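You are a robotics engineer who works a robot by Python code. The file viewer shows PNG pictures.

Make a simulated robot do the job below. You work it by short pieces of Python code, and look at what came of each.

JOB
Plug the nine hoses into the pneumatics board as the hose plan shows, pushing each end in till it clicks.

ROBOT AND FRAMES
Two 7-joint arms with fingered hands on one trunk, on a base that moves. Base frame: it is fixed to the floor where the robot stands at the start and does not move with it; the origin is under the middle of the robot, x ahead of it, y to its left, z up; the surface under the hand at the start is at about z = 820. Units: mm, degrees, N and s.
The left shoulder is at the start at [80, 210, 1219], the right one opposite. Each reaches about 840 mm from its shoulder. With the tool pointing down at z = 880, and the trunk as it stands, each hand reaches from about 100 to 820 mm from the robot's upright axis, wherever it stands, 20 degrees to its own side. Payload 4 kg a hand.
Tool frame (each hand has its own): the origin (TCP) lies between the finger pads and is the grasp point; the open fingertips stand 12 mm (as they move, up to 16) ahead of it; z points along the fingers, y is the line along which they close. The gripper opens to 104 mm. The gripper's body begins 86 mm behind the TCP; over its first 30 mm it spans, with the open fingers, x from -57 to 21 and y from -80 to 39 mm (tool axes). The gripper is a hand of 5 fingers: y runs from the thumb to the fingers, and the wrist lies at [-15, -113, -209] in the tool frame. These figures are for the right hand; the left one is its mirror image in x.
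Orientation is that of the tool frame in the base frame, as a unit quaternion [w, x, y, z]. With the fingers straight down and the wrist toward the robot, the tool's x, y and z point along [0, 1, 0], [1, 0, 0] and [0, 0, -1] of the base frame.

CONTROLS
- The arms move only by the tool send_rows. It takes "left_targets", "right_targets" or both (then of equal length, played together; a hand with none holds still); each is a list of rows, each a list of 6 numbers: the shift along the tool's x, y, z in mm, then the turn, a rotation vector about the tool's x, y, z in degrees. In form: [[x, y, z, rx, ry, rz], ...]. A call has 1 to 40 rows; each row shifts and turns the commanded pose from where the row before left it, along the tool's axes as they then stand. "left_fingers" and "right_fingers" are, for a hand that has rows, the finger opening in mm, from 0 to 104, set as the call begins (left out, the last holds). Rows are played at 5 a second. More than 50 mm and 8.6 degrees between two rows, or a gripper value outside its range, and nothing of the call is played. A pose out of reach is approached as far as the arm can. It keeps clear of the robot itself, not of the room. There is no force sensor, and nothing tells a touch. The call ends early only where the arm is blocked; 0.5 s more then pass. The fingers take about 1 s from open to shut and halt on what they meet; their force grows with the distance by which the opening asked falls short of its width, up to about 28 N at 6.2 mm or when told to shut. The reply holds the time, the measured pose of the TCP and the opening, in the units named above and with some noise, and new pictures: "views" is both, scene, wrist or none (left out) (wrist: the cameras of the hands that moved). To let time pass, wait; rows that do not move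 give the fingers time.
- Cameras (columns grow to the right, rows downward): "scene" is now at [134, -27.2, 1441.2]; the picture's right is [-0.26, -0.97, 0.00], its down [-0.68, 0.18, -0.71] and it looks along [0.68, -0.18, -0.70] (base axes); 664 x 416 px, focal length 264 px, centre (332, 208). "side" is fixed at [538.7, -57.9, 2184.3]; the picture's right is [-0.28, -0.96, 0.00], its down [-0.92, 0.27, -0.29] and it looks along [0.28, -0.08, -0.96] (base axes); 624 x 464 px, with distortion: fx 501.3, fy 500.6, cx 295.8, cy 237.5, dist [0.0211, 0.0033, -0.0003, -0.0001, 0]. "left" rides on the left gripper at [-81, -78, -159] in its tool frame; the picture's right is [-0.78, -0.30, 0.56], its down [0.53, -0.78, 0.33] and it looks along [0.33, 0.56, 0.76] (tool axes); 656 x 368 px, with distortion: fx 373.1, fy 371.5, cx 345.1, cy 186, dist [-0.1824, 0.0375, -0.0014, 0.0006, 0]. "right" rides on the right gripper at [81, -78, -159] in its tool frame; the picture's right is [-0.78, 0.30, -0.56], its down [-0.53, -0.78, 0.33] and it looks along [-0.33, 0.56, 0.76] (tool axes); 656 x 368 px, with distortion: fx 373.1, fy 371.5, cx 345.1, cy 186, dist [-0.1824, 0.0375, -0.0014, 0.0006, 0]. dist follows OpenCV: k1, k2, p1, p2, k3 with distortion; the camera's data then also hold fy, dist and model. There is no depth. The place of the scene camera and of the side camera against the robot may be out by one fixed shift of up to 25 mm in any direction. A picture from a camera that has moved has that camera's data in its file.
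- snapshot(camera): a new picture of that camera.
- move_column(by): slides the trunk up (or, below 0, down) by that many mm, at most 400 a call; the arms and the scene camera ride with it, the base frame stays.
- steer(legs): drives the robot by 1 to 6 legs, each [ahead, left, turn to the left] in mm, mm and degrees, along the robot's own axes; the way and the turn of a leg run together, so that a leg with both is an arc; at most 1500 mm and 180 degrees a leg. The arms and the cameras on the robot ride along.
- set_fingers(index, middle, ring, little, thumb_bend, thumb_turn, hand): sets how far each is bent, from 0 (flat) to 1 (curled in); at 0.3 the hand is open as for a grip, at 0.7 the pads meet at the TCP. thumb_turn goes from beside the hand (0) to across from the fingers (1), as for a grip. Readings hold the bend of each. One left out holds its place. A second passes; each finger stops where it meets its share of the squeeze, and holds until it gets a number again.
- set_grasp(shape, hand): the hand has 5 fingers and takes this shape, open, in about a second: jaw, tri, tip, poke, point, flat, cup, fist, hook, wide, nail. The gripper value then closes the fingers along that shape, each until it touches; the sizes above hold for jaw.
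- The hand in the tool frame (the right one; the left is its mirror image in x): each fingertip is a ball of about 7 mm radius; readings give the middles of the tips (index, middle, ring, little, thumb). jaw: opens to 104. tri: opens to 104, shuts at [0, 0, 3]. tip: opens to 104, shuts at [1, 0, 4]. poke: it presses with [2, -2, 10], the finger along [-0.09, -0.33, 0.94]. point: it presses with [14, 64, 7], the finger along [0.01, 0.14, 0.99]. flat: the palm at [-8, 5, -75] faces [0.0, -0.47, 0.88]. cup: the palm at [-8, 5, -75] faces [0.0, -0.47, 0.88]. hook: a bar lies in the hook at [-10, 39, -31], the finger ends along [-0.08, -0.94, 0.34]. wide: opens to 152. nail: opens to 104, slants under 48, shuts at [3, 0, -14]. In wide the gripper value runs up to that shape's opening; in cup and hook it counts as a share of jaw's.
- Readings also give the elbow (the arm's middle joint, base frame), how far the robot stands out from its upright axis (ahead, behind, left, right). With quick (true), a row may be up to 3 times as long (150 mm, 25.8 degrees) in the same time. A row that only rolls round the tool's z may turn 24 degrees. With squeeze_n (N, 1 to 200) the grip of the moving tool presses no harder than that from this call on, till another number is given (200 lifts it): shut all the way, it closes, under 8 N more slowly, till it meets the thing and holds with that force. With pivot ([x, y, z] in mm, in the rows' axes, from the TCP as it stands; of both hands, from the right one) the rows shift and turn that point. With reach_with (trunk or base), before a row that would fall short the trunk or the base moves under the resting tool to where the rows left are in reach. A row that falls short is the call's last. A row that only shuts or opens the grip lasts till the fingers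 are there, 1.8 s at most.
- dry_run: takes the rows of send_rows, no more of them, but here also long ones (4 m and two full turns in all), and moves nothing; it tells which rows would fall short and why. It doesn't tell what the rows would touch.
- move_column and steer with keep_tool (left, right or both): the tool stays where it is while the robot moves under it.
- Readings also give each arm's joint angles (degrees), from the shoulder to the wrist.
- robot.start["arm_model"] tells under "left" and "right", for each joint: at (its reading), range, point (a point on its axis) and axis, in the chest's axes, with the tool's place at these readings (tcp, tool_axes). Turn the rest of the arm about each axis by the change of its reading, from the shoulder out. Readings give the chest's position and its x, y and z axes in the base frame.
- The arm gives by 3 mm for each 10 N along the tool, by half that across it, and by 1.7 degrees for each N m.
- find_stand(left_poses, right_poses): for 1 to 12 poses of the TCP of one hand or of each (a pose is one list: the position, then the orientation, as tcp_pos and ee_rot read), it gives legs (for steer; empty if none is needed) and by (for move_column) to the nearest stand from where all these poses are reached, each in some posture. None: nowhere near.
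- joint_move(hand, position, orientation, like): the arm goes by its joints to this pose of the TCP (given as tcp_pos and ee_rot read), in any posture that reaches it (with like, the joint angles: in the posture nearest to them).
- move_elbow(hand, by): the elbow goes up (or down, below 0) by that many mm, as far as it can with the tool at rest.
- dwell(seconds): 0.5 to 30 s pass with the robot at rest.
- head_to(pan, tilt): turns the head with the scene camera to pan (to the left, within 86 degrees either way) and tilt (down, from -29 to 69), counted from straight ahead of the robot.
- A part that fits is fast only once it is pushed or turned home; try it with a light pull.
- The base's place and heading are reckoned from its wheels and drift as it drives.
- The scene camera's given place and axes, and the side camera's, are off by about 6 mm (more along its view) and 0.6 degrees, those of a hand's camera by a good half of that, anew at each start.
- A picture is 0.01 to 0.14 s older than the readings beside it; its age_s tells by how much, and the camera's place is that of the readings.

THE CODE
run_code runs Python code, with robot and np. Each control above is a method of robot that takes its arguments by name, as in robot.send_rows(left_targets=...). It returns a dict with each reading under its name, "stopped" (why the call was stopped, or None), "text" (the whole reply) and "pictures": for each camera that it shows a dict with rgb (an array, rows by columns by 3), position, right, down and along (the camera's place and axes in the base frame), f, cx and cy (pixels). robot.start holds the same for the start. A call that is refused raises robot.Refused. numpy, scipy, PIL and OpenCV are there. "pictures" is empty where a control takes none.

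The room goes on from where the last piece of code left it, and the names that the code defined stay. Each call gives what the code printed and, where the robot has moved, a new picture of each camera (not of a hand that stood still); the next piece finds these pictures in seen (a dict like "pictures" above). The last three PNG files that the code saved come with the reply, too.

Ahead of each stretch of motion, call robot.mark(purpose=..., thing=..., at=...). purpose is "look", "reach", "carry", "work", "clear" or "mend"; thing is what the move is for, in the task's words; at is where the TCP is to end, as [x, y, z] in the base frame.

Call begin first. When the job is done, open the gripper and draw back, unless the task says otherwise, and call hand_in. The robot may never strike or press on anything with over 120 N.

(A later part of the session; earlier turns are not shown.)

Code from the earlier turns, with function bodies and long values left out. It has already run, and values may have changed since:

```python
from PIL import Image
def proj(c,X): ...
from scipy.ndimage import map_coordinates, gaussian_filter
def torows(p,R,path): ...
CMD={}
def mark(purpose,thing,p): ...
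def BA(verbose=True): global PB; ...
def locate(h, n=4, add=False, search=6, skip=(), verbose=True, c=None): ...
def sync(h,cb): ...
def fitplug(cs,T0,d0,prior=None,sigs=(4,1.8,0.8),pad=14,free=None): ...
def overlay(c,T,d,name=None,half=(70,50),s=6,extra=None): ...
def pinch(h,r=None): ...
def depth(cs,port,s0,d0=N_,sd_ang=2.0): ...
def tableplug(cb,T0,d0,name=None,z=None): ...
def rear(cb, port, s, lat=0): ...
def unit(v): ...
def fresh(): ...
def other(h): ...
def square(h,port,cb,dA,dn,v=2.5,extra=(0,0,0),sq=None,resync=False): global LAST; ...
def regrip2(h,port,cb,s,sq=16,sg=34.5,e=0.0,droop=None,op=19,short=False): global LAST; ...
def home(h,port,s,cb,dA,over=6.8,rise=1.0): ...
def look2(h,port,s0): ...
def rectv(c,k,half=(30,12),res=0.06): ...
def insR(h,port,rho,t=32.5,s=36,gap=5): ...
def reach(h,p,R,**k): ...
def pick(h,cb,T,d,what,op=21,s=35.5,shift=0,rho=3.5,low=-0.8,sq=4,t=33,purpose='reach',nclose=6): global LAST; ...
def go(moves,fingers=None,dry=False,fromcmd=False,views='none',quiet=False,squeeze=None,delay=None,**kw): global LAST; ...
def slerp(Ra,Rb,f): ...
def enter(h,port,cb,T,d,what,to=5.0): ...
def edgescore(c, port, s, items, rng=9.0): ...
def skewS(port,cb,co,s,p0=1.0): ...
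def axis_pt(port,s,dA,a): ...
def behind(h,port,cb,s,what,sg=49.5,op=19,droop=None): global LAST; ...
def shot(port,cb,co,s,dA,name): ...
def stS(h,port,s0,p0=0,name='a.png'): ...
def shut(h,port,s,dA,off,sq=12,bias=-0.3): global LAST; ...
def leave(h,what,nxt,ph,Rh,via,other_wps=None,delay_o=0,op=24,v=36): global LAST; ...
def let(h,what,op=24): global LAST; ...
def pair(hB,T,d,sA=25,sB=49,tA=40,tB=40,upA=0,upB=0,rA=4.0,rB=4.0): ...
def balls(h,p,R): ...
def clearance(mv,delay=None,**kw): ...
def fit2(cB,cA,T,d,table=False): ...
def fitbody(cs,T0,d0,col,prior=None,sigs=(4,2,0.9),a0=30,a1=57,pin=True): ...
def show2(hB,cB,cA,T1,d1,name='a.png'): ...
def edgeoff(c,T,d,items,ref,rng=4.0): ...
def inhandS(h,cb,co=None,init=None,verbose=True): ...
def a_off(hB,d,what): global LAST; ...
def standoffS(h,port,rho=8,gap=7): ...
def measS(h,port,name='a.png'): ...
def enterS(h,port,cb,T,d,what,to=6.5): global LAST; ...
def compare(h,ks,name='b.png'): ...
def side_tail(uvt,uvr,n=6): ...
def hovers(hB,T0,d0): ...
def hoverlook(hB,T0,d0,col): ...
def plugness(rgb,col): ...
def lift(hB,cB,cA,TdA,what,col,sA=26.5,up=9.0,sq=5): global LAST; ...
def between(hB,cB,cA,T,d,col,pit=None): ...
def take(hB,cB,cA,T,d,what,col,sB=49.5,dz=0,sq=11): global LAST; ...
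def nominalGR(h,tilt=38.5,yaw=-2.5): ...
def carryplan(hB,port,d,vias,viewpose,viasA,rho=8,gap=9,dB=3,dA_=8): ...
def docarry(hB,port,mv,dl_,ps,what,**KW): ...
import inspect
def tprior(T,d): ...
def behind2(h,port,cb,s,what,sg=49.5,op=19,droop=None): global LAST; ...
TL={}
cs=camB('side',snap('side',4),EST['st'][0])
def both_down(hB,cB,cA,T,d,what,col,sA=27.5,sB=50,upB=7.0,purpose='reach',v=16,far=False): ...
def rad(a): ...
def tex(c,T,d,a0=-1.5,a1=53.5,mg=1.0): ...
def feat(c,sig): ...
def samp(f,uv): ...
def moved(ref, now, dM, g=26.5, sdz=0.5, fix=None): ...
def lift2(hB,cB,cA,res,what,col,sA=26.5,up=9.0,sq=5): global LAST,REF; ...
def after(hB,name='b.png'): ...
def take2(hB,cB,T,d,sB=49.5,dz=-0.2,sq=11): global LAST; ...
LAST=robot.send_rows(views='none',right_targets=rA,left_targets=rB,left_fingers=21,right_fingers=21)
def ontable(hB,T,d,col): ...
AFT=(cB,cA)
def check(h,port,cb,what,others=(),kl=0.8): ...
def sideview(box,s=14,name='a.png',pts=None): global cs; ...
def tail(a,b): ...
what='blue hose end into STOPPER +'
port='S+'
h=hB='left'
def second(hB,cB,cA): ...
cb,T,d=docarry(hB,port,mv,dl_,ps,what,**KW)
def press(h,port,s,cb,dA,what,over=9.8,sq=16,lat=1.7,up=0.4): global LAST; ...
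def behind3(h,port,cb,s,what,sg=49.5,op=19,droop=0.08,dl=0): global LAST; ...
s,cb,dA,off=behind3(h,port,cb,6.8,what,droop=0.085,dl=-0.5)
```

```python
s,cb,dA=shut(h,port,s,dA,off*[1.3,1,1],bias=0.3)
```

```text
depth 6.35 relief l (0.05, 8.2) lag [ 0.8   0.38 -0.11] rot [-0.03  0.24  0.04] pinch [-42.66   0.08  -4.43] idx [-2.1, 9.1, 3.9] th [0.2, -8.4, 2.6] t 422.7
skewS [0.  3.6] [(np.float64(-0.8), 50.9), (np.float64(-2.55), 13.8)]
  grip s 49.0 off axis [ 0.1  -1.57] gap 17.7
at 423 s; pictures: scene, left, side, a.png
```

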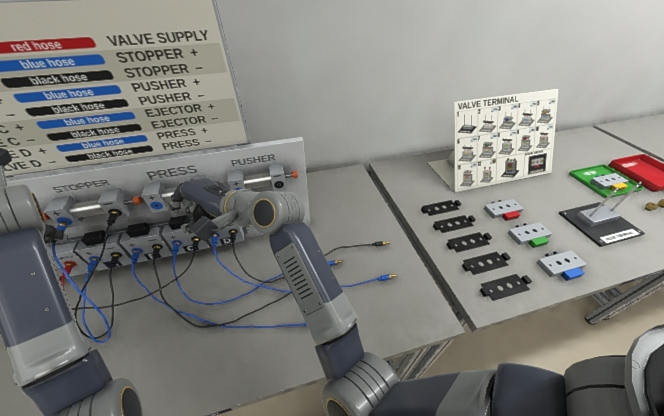

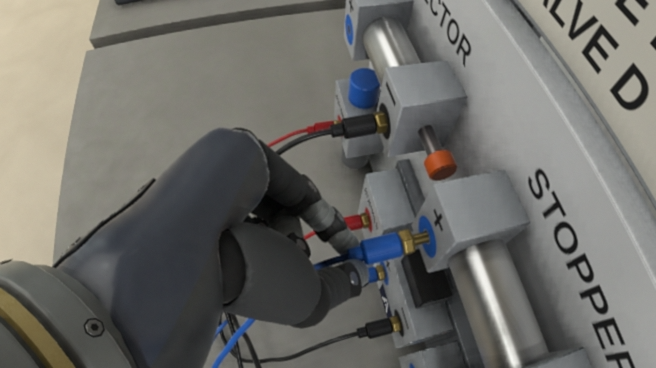

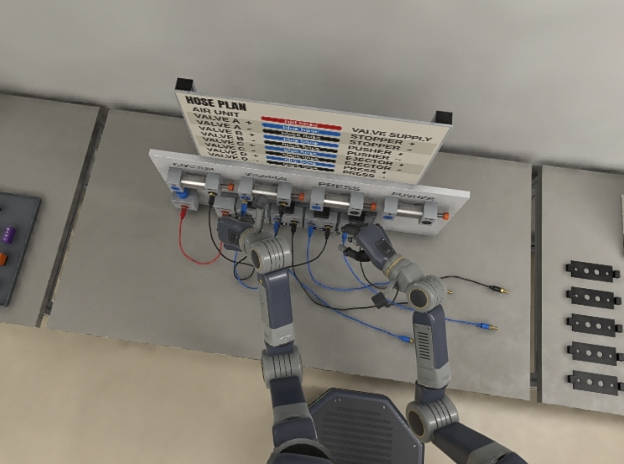

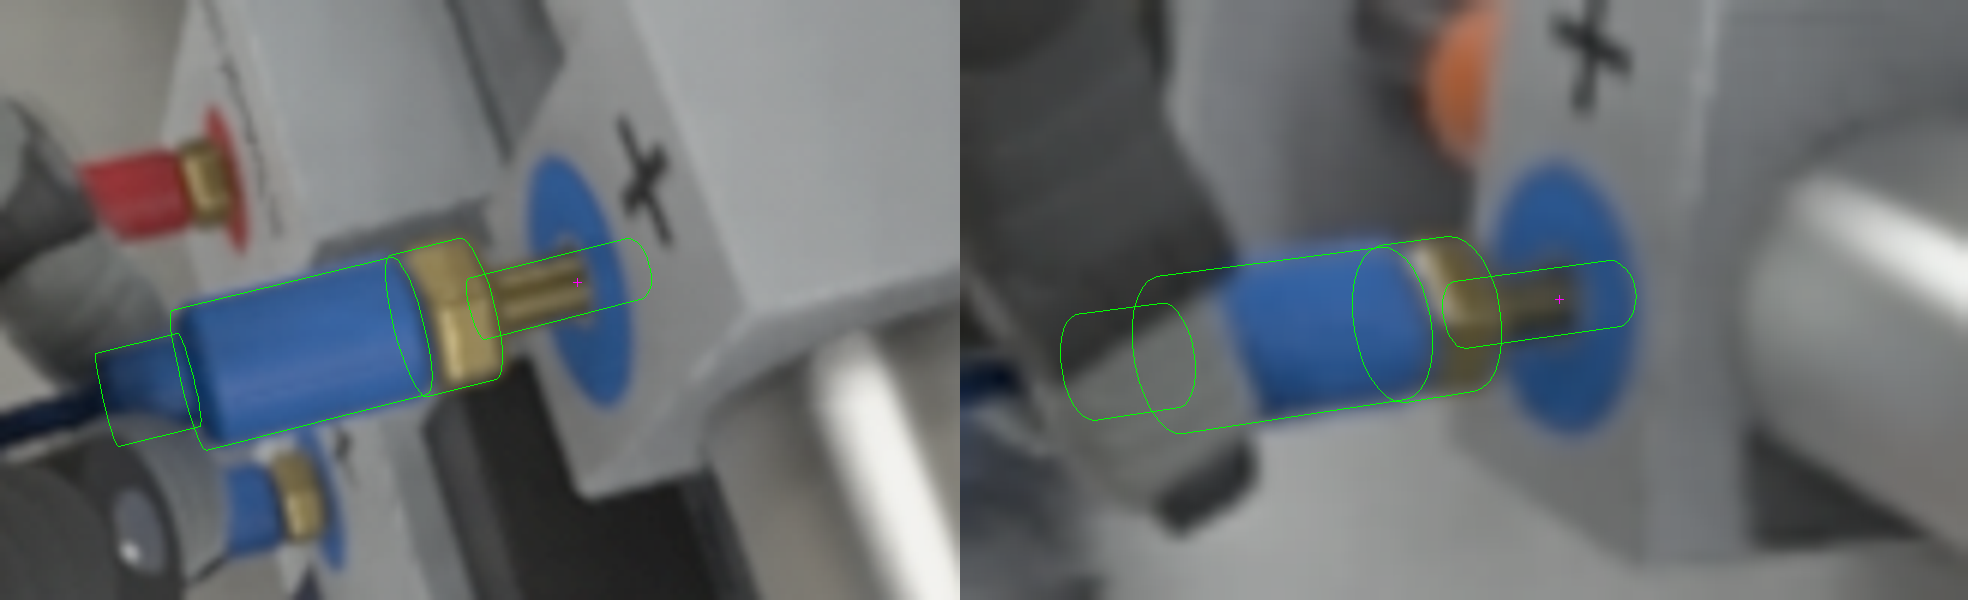

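```python
def flank(h,port,s,dp,op=14,sg=49.5,p0=5):
    global LAST
    p,R=CMD[h]; q=p+np.array(dp,float)
    LAST=robot.send_rows(views='none',**{h+'_targets':torows(p,R,[(p,R),(q,R)]),h+'_fingers':op}); CMD[h]=(q,R)
    cb=locate(h,n=6,verbose=False); s,_,_=depth([cb],port,s,sd_ang=2); co=locate(other(h),n=8,verbose=False)
    dA=skewS(port,cb,co,s,p0); shot(port,cb,co,s,dA,'b.png')
    M=cb['p']+cb['R']@pinch(h)[0]; off=axis_pt(port,s,dA,sg)-M; print('depth',round(s,1),'pinch',M-PB[port],'off',off,'lag',cb['p']-q,pinch(h))
    return s,cb,dA,off
s,cb,dA,off=flank(h,port,s,[0,-0.3,1.2])
```

```text
skewS [0.7 3.9] [(np.float64(-1.35), 58.7), (np.float64(-2.95), 14.4)]
depth 6.5 pinch [-43.84  -0.5   -4.03] off [ 0.93 -0.05  0.89] lag [ 0.14  0.73 -0.9 ] (array([-0.45, -0.25,  3.  ]), array([-0.02,  1.  ,  0.04]), np.float64(29.732473829131674))
at 424 s; pictures: scene, left, side, b.png
```

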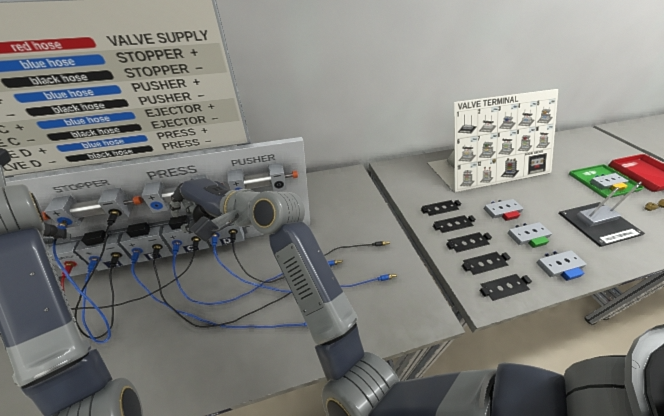

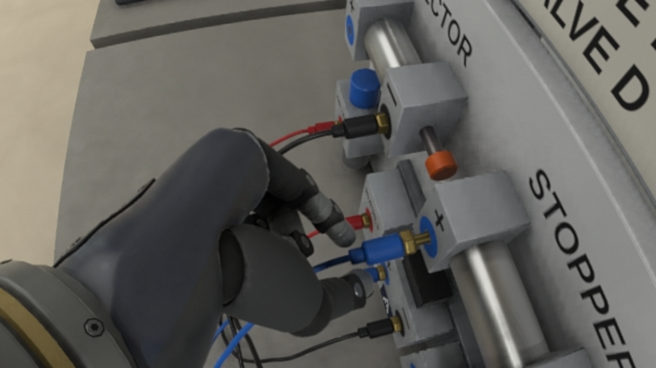

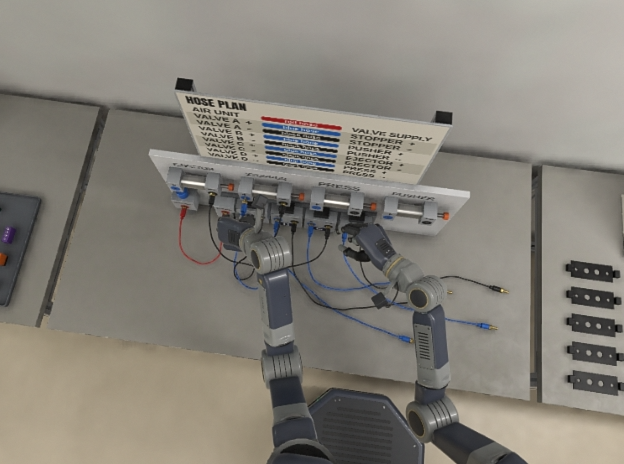

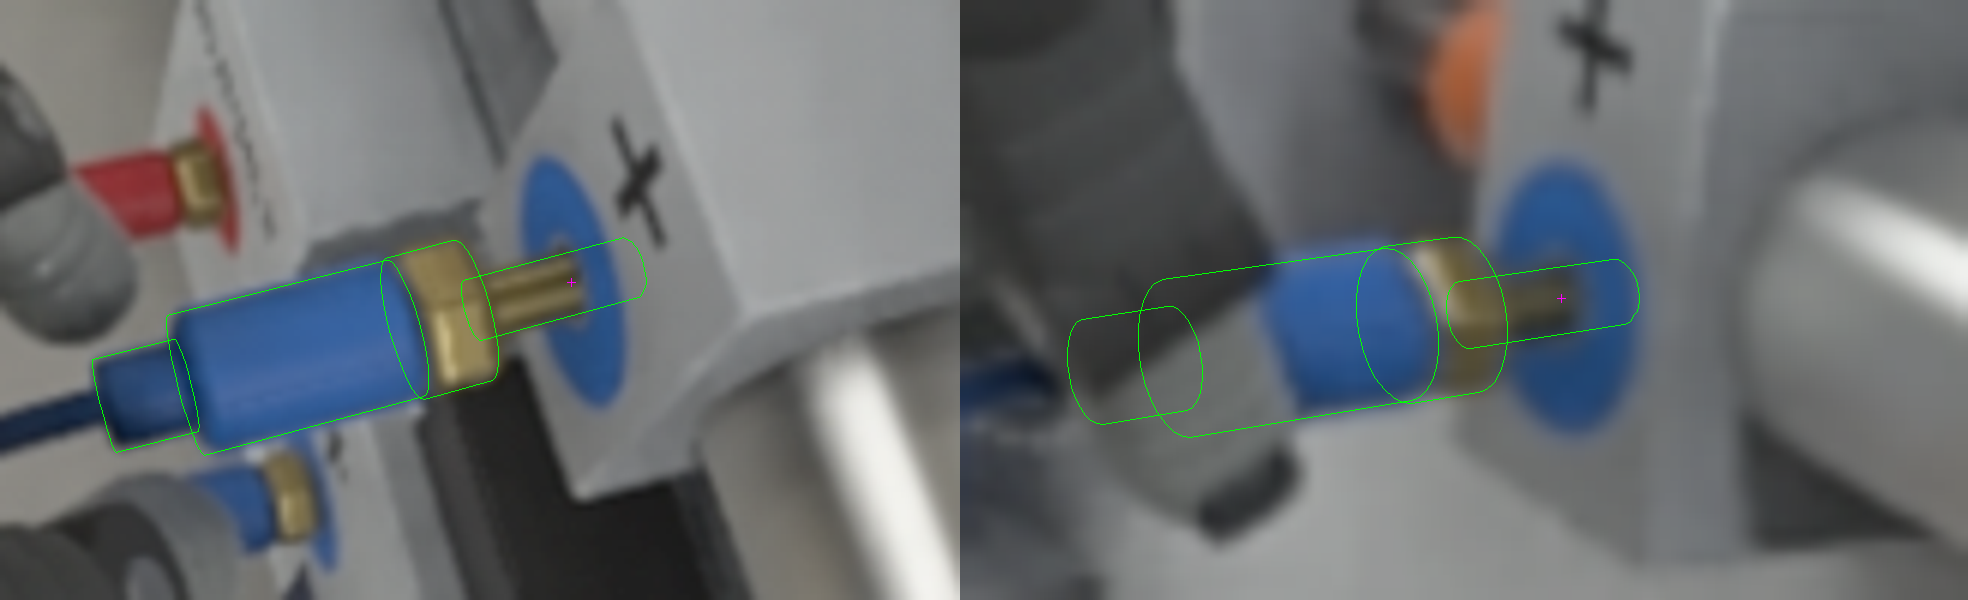

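```python
s,cb,dA=shut(h,port,s,dA,off,bias=0.15)
```

```text
depth 6.57 relief l (-1.35, 7.1) lag [-0.23  0.41  0.12] rot [-0.02  0.26  0.06] pinch [-44.67  -1.44  -1.62] idx [-0.2, 8.1, 3.0] th [0.0, -9.8, 2.3] t 425.5
skewS [2.2 2. ] [(np.float64(-2.0), 44.8), (np.float64(-2.0), 14.9)]
  grip s 51.2 off axis [0.36 0.05] gap 17.9
at 425 s; pictures: scene, left, side, a.png
```

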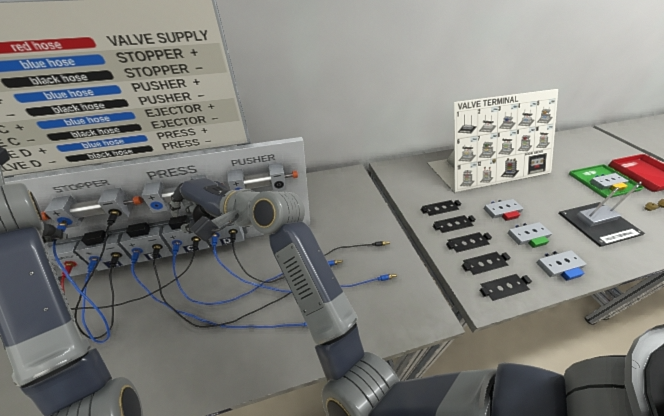

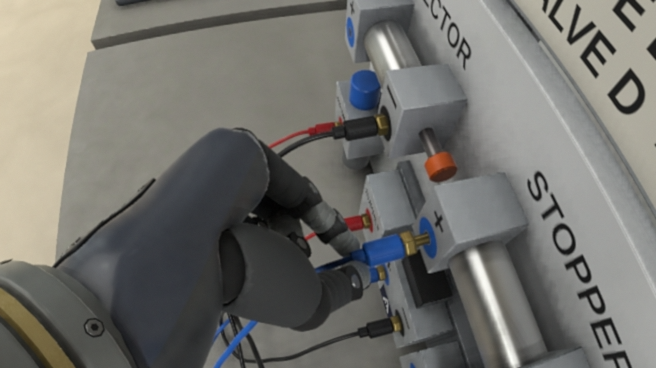

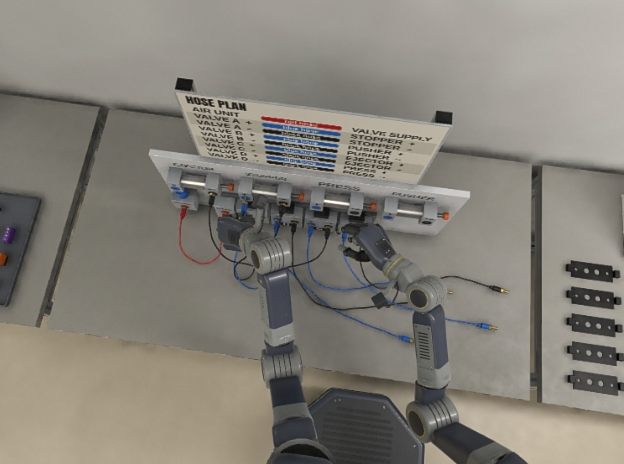

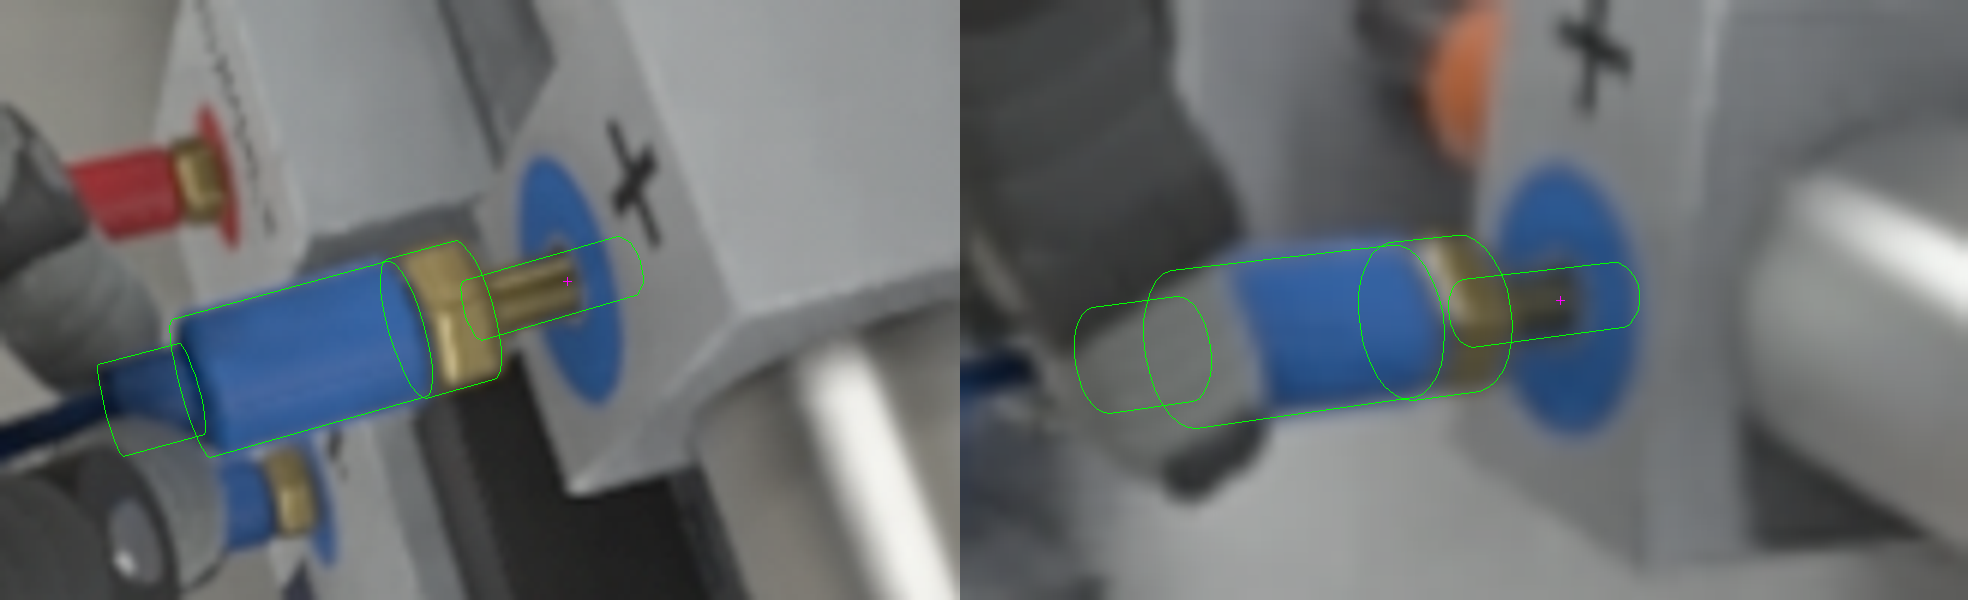

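```python
s,cb,dA=press(h,port,s,cb,dA,what,lat=4.6,up=0.2)
```

```text
depth 15.44 relief l (1.35, 7.0) lag [-10.03   5.01   0.22] rot [-0.33  0.57  0.83] pinch [-31.8    0.68  -0.6 ] idx [-1.7, 8.0, 4.1] th [3.0, -8.8, 2.3] t 427.5
skewS [-0.9  0.8] [(np.float64(0.45), 37.0), (np.float64(-0.3), 16.0)]
  grip s 47.2 off axis [ 0.05 -0.03] gap 17.5
  rear [15.4, 16.5]
at 428 s; pictures: scene, left, side, a.png
```

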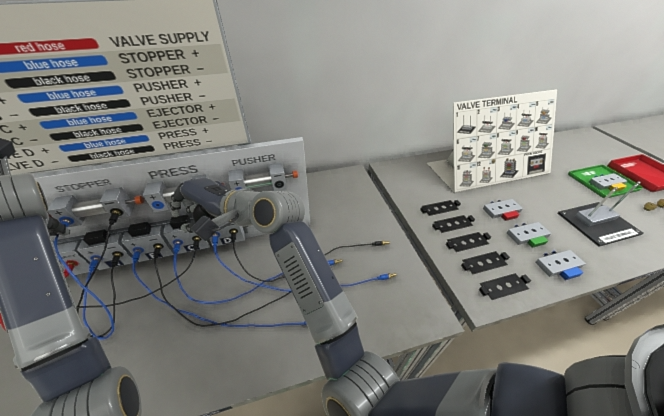

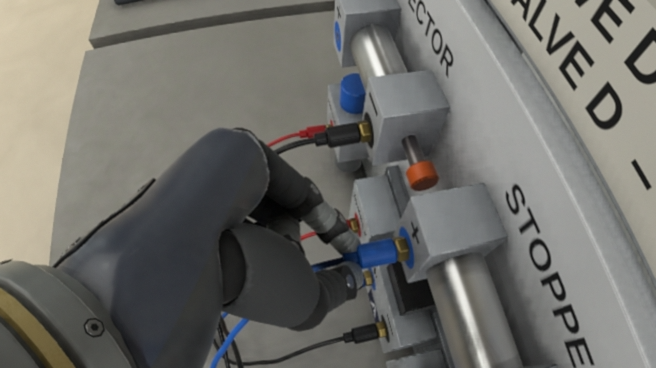

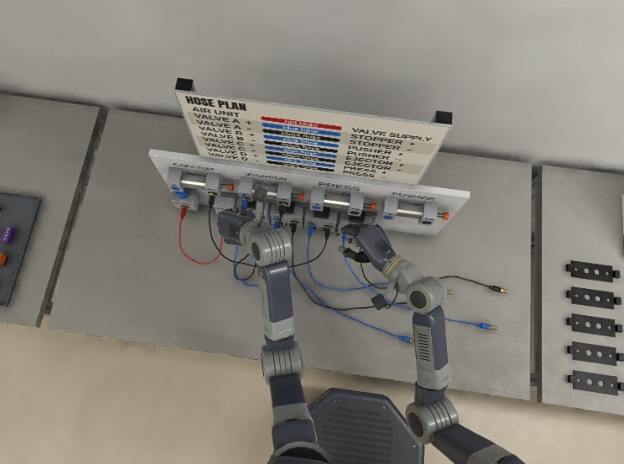

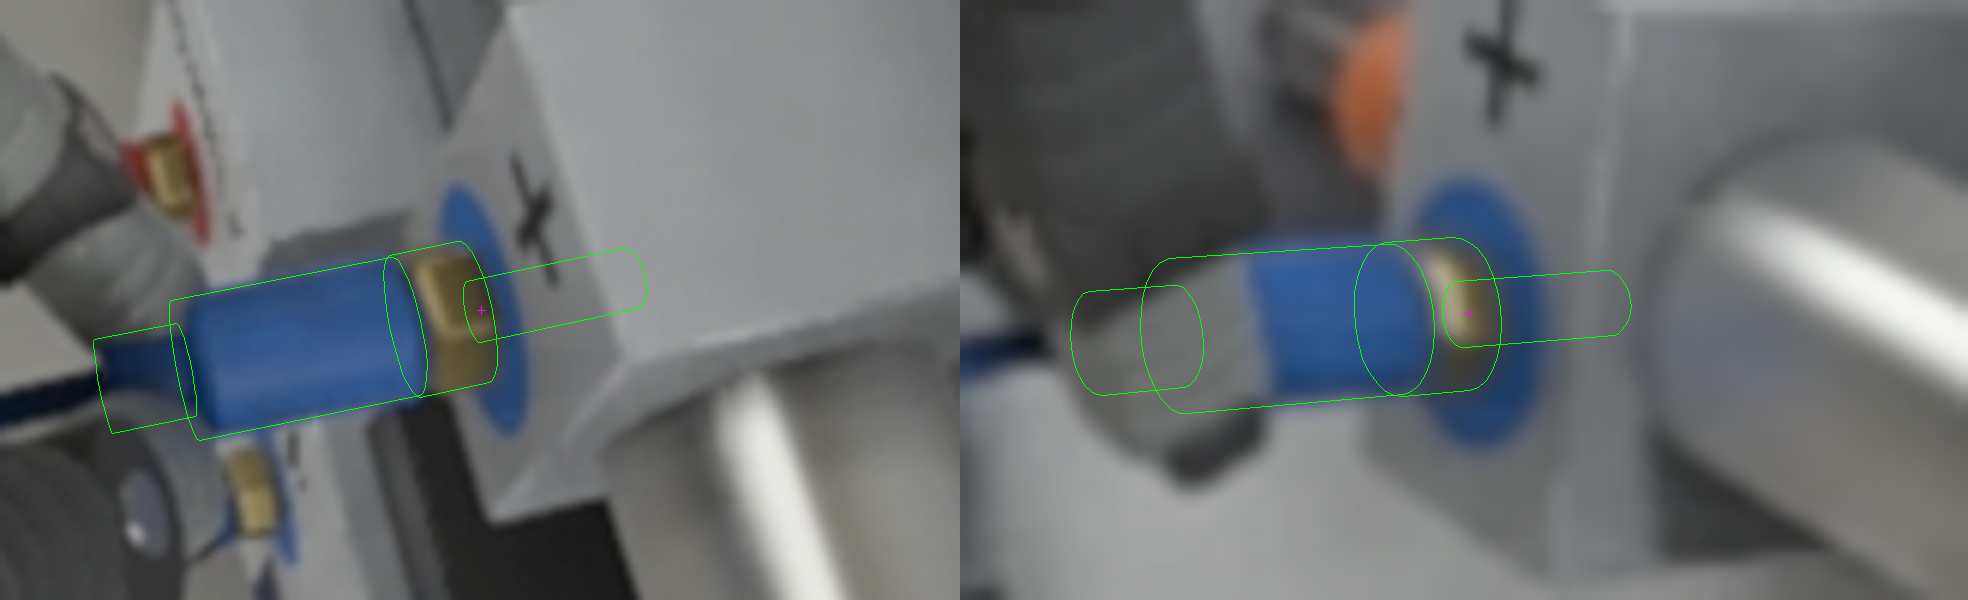

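```python
s,cb=check(h,port,cb,what,['E-'],kl=0.95)
sideview((470,265,530,315),s=20,pts=[proj(cs,TL['P-'][0])[0],proj(cs,TL['P-'][0]-51.2*TL['P-'][1])[0]])
```

```text
depth 15.34 relief l (0.85, 5.7) lag [ 2.97  0.09 -0.14] rot [-0.17 -0.02  0.08] pinch [-33.3   -0.54  -0.02] idx [-1.9, 7.4, 4.0] th [0.9, -10.6, 2.5] t 428.7
   S+ 15.34 [13.4, 16.1]
   E- 15.51 [15.6, 14.9]
at 429 s; pictures: scene, side, b.png, a.png
```

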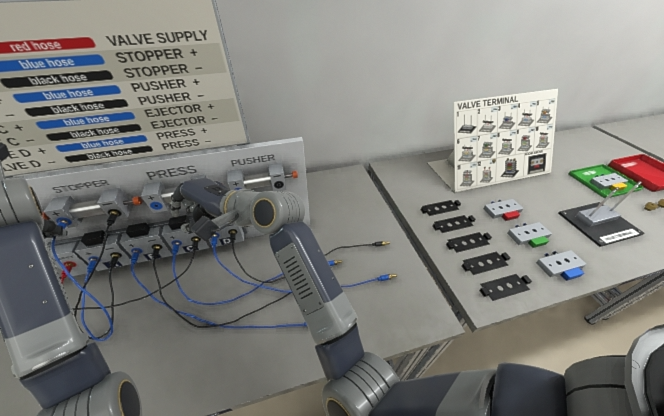

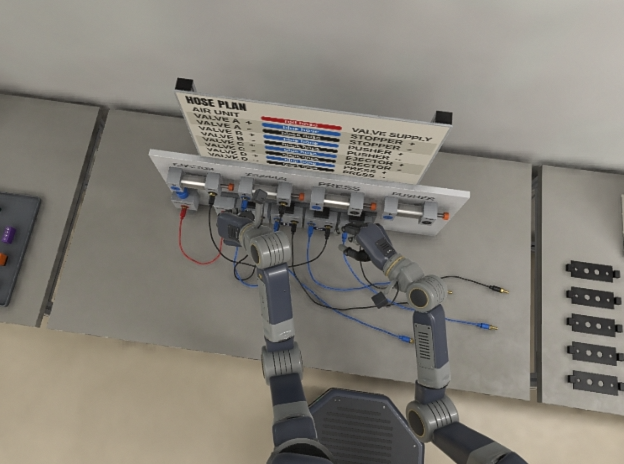

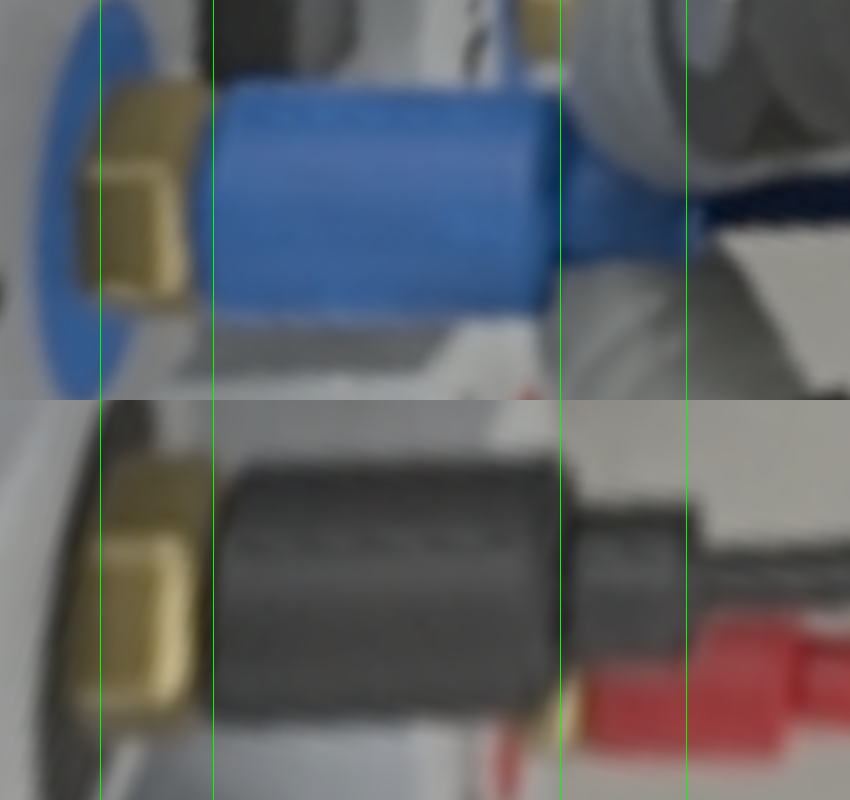

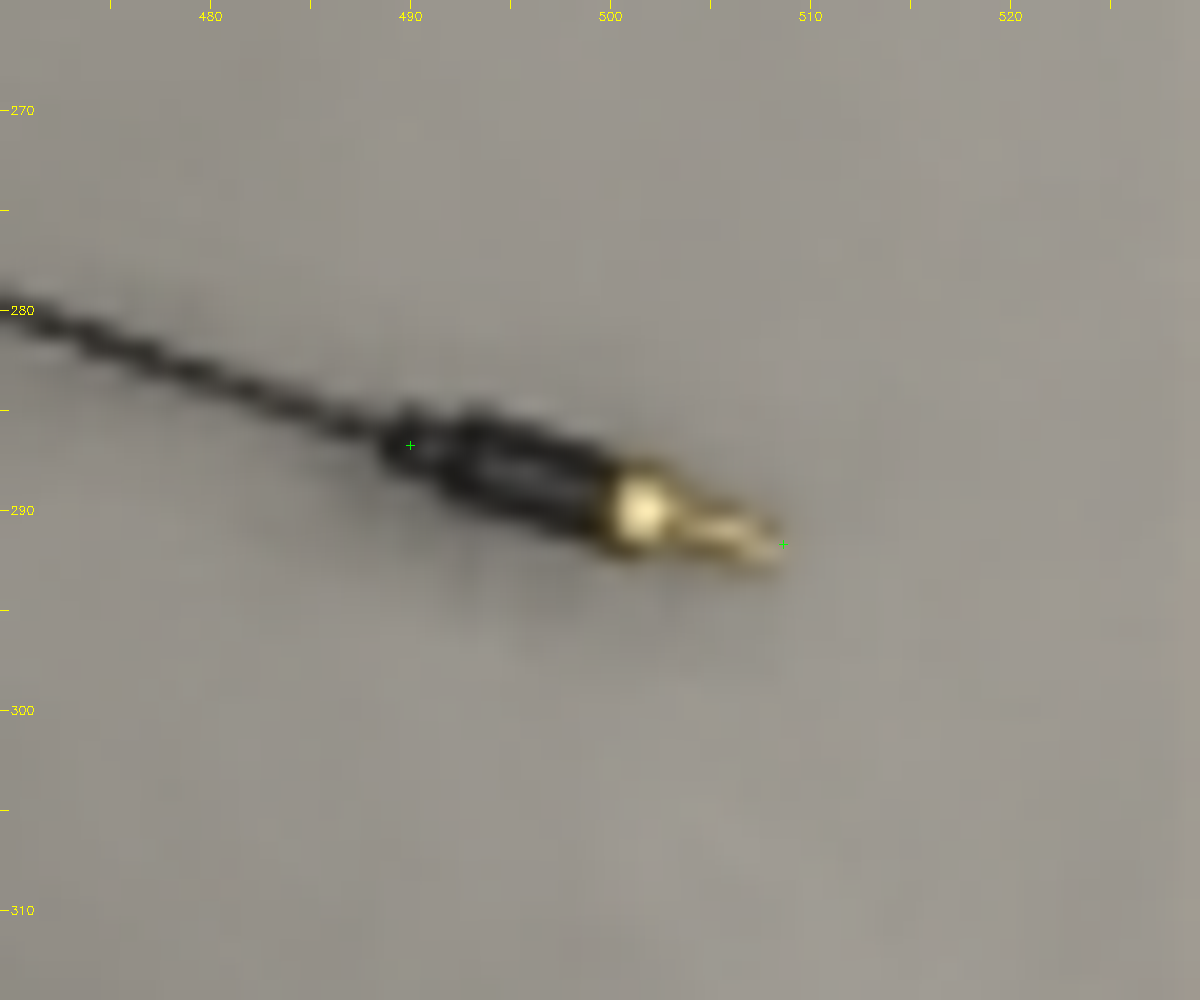

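```python
def take3(hB,cB,T,d,sB=49.6,low=2.9,sq=11):
    global LAST
    off=T-sB*d-(cB['p']+cB['R']@pinch(hB)[0]); p,R=CMD[hB]; lag=cB['p']-p
    mvv=np.r_[off[:2]*(1+0.2/max(np.linalg.norm(off[:2]),1)),off[2]-low+lag[2]-0.4]; print('B to go',off,'command',mvv); q=p+mvv
    if np.linalg.norm(off[:2])>6 or abs(mvv[2])>4: raise RuntimeError('B far off')
    LAST=robot.send_rows(views='none',squeeze_n=sq,**{hB+'_targets':torows(p,R,[(q,R)]*4),hB+'_fingers':0}); CMD[hB]=(q,R)
    print(LAST[hB+'_fingertips'][0],LAST[hB+'_fingertips'][4],LAST['t'])
    return after(hB,'a.png')
T0,d0=TL['P-']; hB='left'; (hA_,RA),(hB_,RB)=hovers(hB,T0,d0); hA_=hA_+[0,0,-6]; hB_=hB_+[0,0,-3]
(pA,_),(pB,_)=pair(hB,T0,d0,sA=27.5,sB=50,upA=-0.3,upB=7)
print(hA_,hB_,reach('right',hA_,RA),reach('left',hB_,RB),reach('right',pA,RA),reach('left',pB,RB))
sv={k:CMD[k] for k in CMD}
p,R=CMD['left']; CMD['left']=(p+[-20,0,34],R); pR,RR_=CMD['right']
mv={'right':[(np.array([835,-40,1030.]),slerp(RR_,RA,0.35)),(np.array([840,-250,940.]),slerp(RR_,RA,0.85)),(hA_+[0,0,24],RA),(hA_,RA)],
    'left':[(np.array([815,270,1080.]),slerp(R,RB,0.25)),(np.array([800,20,1020.]),slerp(R,RB,0.7)),(np.array([840,-200,925.]),RB),(hB_+[-3,28,14],RB),(hB_,RB)]}
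clearance(mv,{'left':0,'right':0},v=42,w=7.5)
for k in sv: CMD[k]=sv[k]
for hh in mv: print(hh,[reach(hh,*w) for w in mv[hh]])
```

```text
[ 855.94 -345.99  870.04] [ 858.21 -297.25  871.79] 38 48 44 37
rows 20 hand gap [166, 172, 185, 208, 230, 238, 240, 241, 241, 241, 242, 242, 242, 239, 221, 184, 143, 102, 64, 37, 24] 
  board gap [23, 26, 32, 41, 50, 58, 62, 63, 64, 64, 61, 58, 52, 46, 43, 43, 43, 43, 42, 38, 37]
right [43, 37, 36, 38]
left [8, 23, 55, 56, 48]
at 429 s; pictures: none, as the robot has not moved
```

```python
port='S+'; let('left',what,op=21)
p,R=CMD['left']
mv['left'][0]=(np.array([830,250,1068.]),slerp(R,RB,0.22))
print([reach('left',*w) for w in mv['left']])
kw=dict(fromcmd=True,v=42,w=7.5)
tx=go(mv,dry=True,**kw); assert tx.startswith('every row'),tx
what='black hose end into PRESS -'; col='k'; port='P-'; h=hB='left'
mark('reach',what,hB_)
go(mv,quiet=True,fingers={'left':21,'right':21},**kw)
cB,cA,T,d=hoverlook(hB,T0,d0,col)
```

```text
[13, 23, 55, 56, 47]
[ 857.16 -352.25  827.7 ] -98.9 {'rms': 0.059, 'nuis': array([-0.24,  0.3 ])} [] []
at 436 s; pictures: scene, right, left, side, a.png
```

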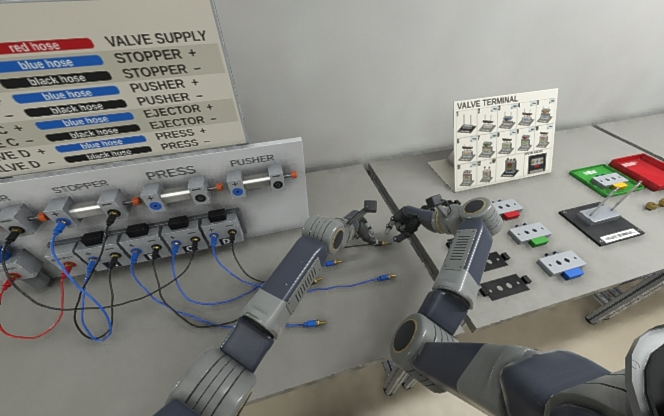

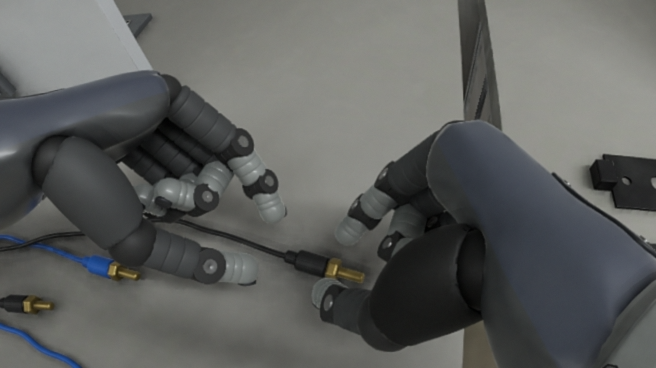

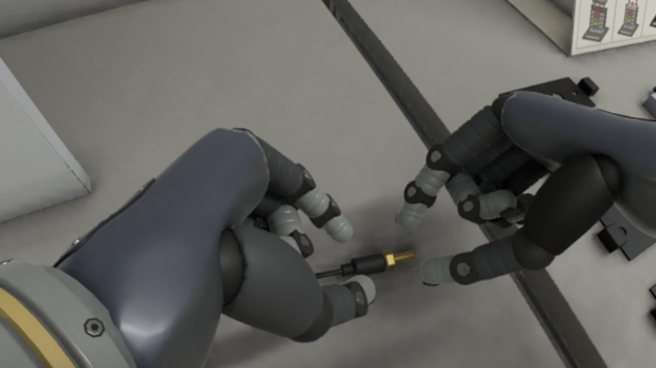

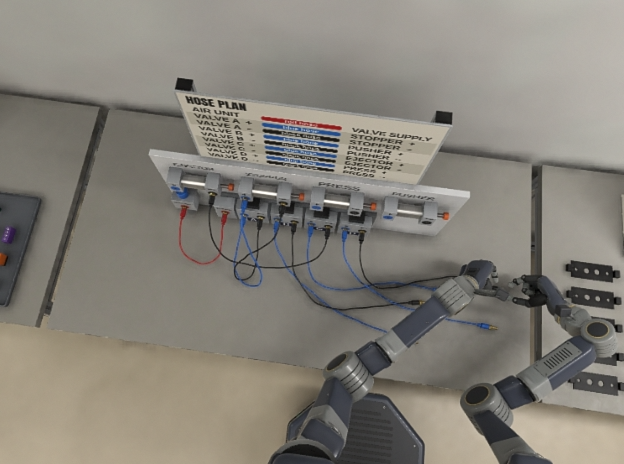

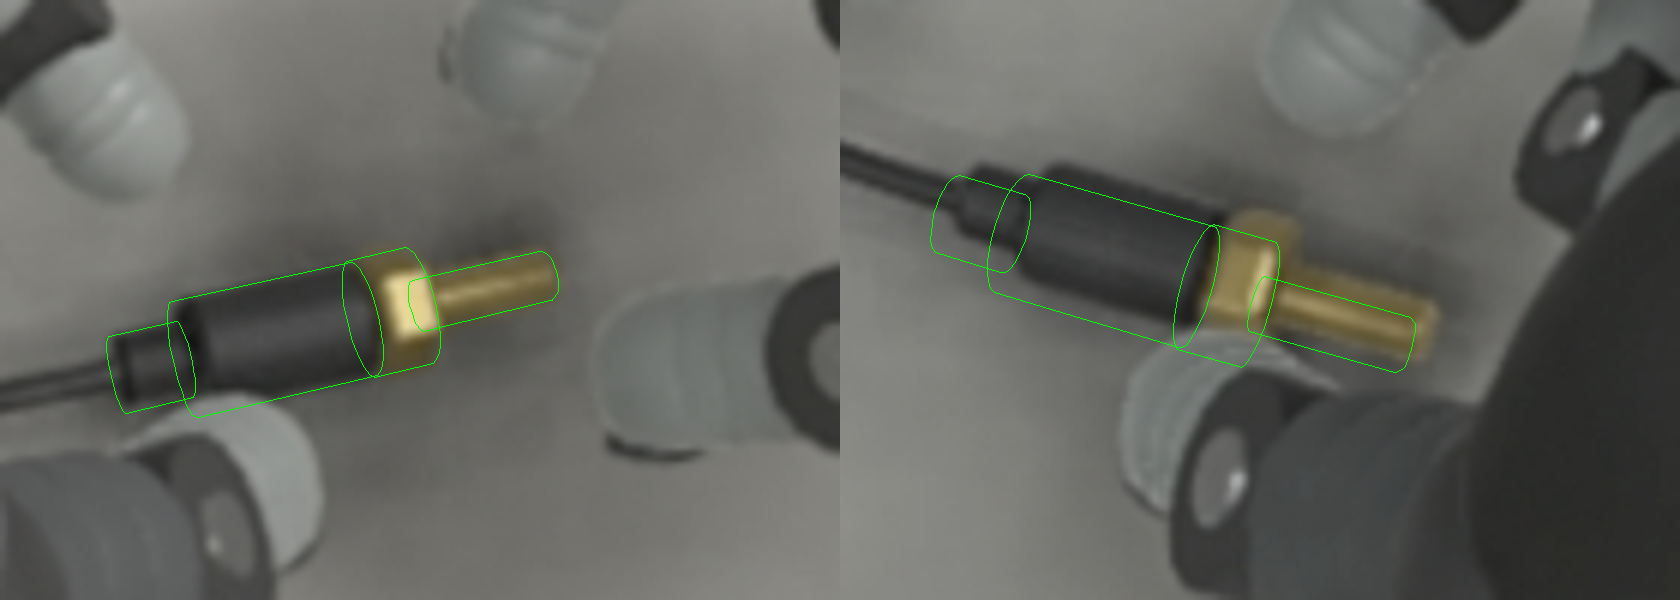

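```python
TPL={'b':REF['ref'][0]}
TA,dA0,iA=tableplug(cA,T,d); print(TA-T,iA)
def both_down(hB,cB,cA,T,d,what,col,sA=27.5,sB=50,upB=7.0,purpose='reach',v=16,dTA=(0,0,0),upA=-0.3):
    hA=other(hB); (pA,RA),(pB,RB)=pair(hB,T,d,sA=sA,sB=sB,upA=upA,upB=upB); pA=pA+np.array(dTA)*[1,1,0]
    sync(hB,cB); sync(hA,cA); mark(purpose,what,pB)
    mv={hA:[(pA+[0,0,16],RA),(pA,RA)],hB:[(pB+[0,0,14],RB),(pB,RB)]}
    tx=go(mv,fromcmd=True,v=v,dry=True); assert tx.startswith('every row'),tx
    go(mv,fromcmd=True,v=v,quiet=True)
    return ontable(hB,T,d,col)
cB,cA,res=both_down(hB,cB,cA,T,d,what,col,dTA=TA-T,upA=-0.8)
```

```text
[ 1.47 -1.91 -0.01] {'rms': 0.076, 'nuis': array([-1.  ,  0.22])}
B [ 858.36 -354.14  827.7 ] -99.4 {'rms': 0.078, 'nuis': array([-0.28,  0.58])} s 49.6 off [-1.99  0.32  9.28] lag [-0.3  -2.48  2.51] []
  body fit [0.42 2.41 0.03] {'rms': 0.175, 'nuis': array([0.37])}
A [ 859.5  -350.76  827.7 ] -98.0 {'rms': 0.211, 'nuis': array([ 0.56, -0.64])} s 24.7 off [ 0.8  -0.11  2.93] lag [ 1.13 -0.1   2.92] []
at 437 s; pictures: scene, right, left, side, a.png
```

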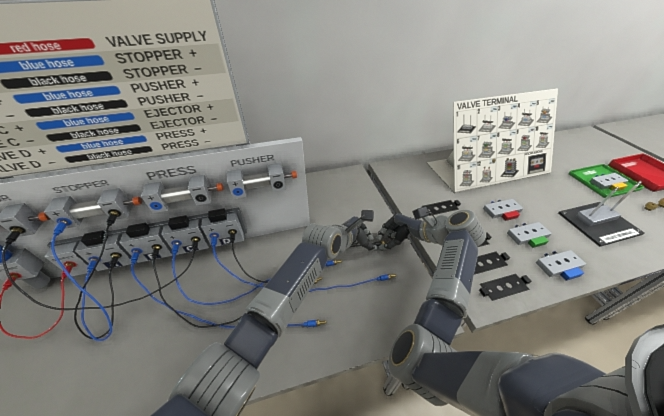

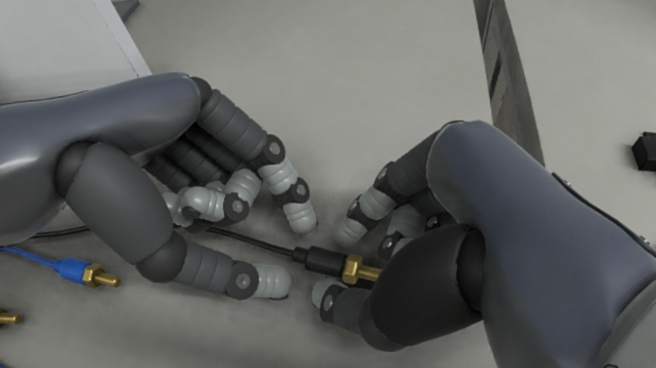

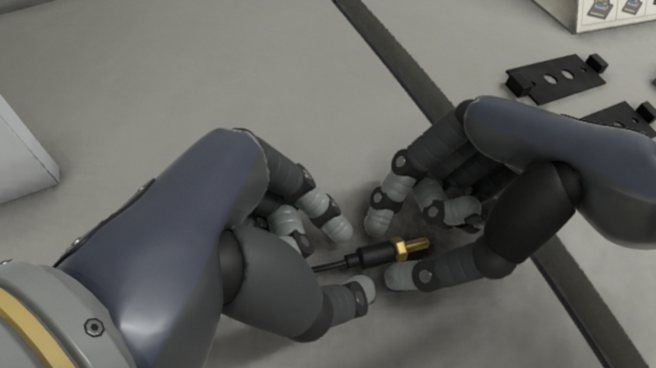

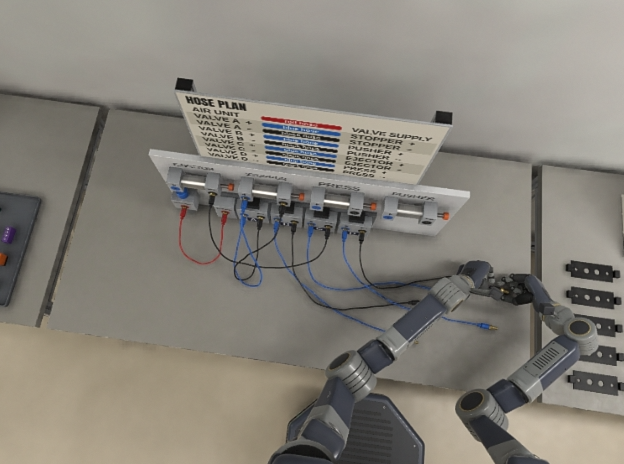

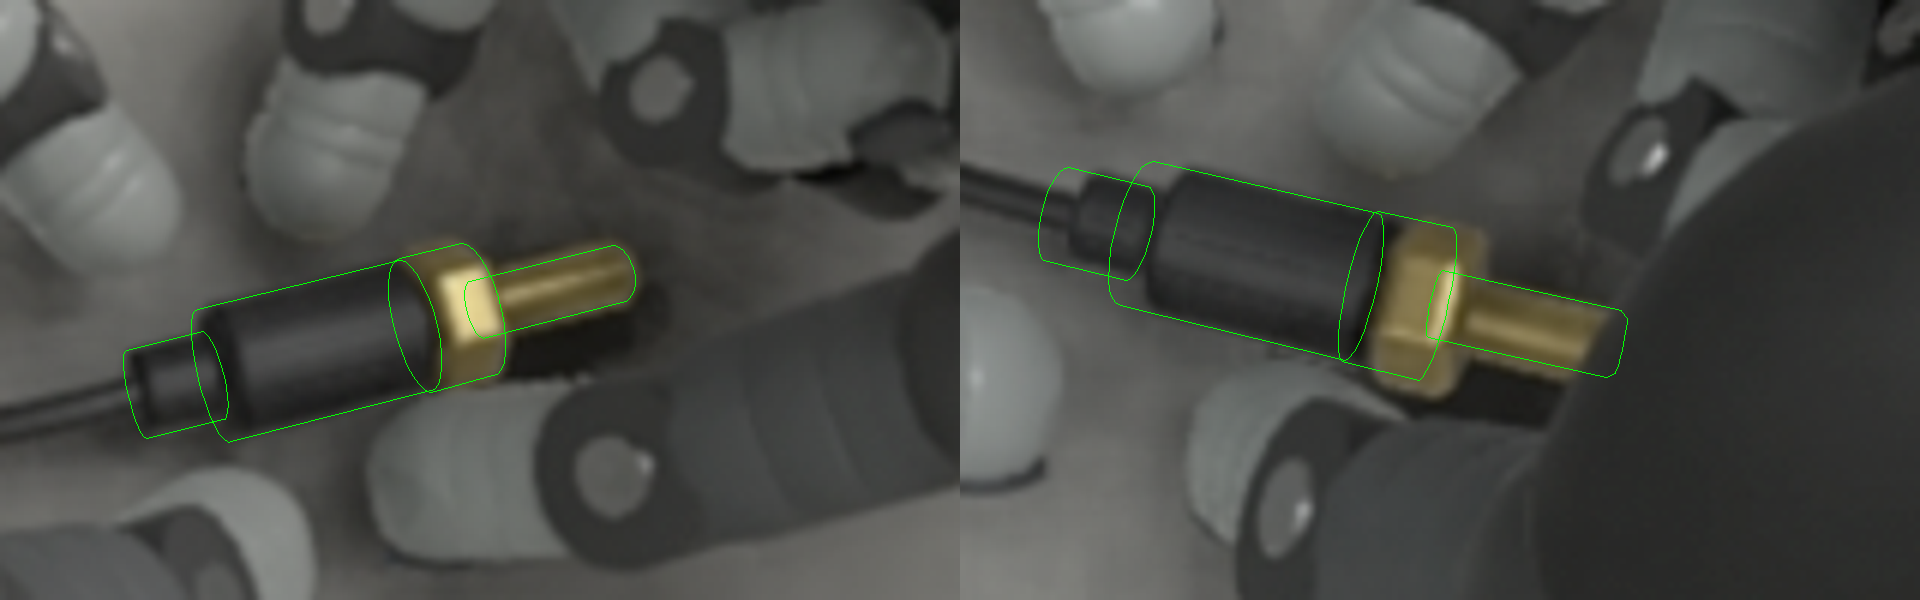

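```python
src=inspect.getsource(fitplug).replace('def fitplug(','def fitplugM(').replace("dat.append((np.c_[U.ravel(),V.ravel()].astype(float),bb[y0:y1+1,x0:x1+1].ravel()))",
"px_=np.c_[U.ravel(),V.ravel()].astype(float); e0,e1=proj(c,np.array([x[:3]-10*dvec(*x[3:5]),x[:3]-30*dvec(*x[3:5])])); k_=(px_-e0)@(e1-e0)>0; dat.append((px_[k_],bb[y0:y1+1,x0:x1+1].ravel()[k_]))")
exec(src)
def ontable(hB,T,d,col):
    hA=other(hB); cB=locate(hB,n=6,verbose=False); cA=locate(hA,n=6,verbose=False); res={}
    for nm,h_,c in (('B',hB,cB),('A',hA,cA)):
        if nm=='B': T1,d1,info=tableplug(c,T,d)
        else:
            yaw=np.arctan2(d[1],d[0]); T1,d1,info=fitplugM([c],T,d,lambda T_,d_:np.r_[tprior(T_,d_),(np.arctan2(d_[1],d_[0])-yaw)/0.002],sigs=(5,2,0.8),pad=18)
        res[nm]=(T1,d1); M=c['p']+c['R']@pinch(h_)[0]; g=(T1-M)@d1; T,d=T1,d1
        print(nm,T1,np.degrees(np.arctan2(d1[1],d1[0])).round(1),info,'s %.1f'%g,'off',M-(T1-g*d1),'lag',c['p']-CMD[h_][0],list(c['obs']))
    Image.fromarray(np.hstack([overlay(cB,*res['B'],half=(80,50)),overlay(cA,*res['A'],half=(80,50))])).save('a.png')
    return cB,cA,res
cB,cA,res=ontable(hB,*res['B'],col)
def ends(c,T,d):
    # axial places (mm behind the model's tip) of the pin's tip, the nut's rear edge, the shoulder and the relief's end
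    f=c['rgb'].astype(np.float32); out=[]
    for a0,r,bs,w in ((0,0,(-1,0,1),2),(22.8,6.5,(-2,0,2),2),(43.6,0,(-5.4,5.4),2.5),(51.2,0,(-3.2,3.2),2.5)):
        xs=np.arange(-w-1,w+1.01,0.05); tot=0
        for b in bs:
            C=T-a0*d; e=unit(np.cross(d,C-c['position'])); v=np.cross(d,e); v*=np.sign(v@(c['position']-C))
            X=C-xs[:,None]*d+b*e+np.sqrt(max(r*r-b*b,0))*v; pr=samp(f,proj(c,X)); tot=tot+np.linalg.norm(np.gradient(gaussian_filter(pr,(5,0)),axis=0),axis=1)
        out.append(round(float(a0+xs[20:-20][tot[20:-20].argmax()]),2))
    return out
print('now',ends(cB,*res['B']),'blue ref',ends(*TPL['b']))
# black template: left camera after the lift for EJECTOR -, carried over by the tool frame
c0=AFT[0]; pB,RBn=cB['p'],cB['R']; tt=lambda X:c0['p']+c0['R']@RBn.T@(X-pB)
Tq=tt(res['B'][0]); dq=c0['R']@RBn.T@res['B'][1]
cq=dict(c0); cq['rgb']=cB['rgb']
out,x,cost=moved([(cq,Tq,dq)],[c0],np.array([0,0,10.]),sdz=50,fix=0.9); print(x,cost)
M0=c0['p']+c0['R']@np.array([0.2,-0.5,3.4]); print('template plug as found from now:',out[0][0]-49.5*out[0][1]-M0,' (measured then: -1.04 -1.49 1.96)')
```

```text
B [ 858.33 -354.14  827.7 ] -99.5 {'rms': 0.077, 'nuis': array([-0.28,  0.58])} s 49.6 off [-2.04  0.33  9.28] lag [-0.3  -2.48  2.51] []
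A [ 858.21 -353.44  827.7 ] -99.4 {'rms': 0.106, 'nuis': array([0.1, 0.1])} s 27.6 off [ 1.04 -0.17  2.91] lag [ 1.13 -0.1   2.92] []
now [-1.5, 21.15, 43.7, 51.25] blue ref [-0.9, 22.65, 43.1, 50.95]
[-3.07 -2.72 11.89  2.51  0.91  0.61] 2625.3856633985947
template plug as found from now: [-2.25 -2.49  2.12]  (measured then: -1.04 -1.49 1.96)
at 437 s; pictures: a.png
```

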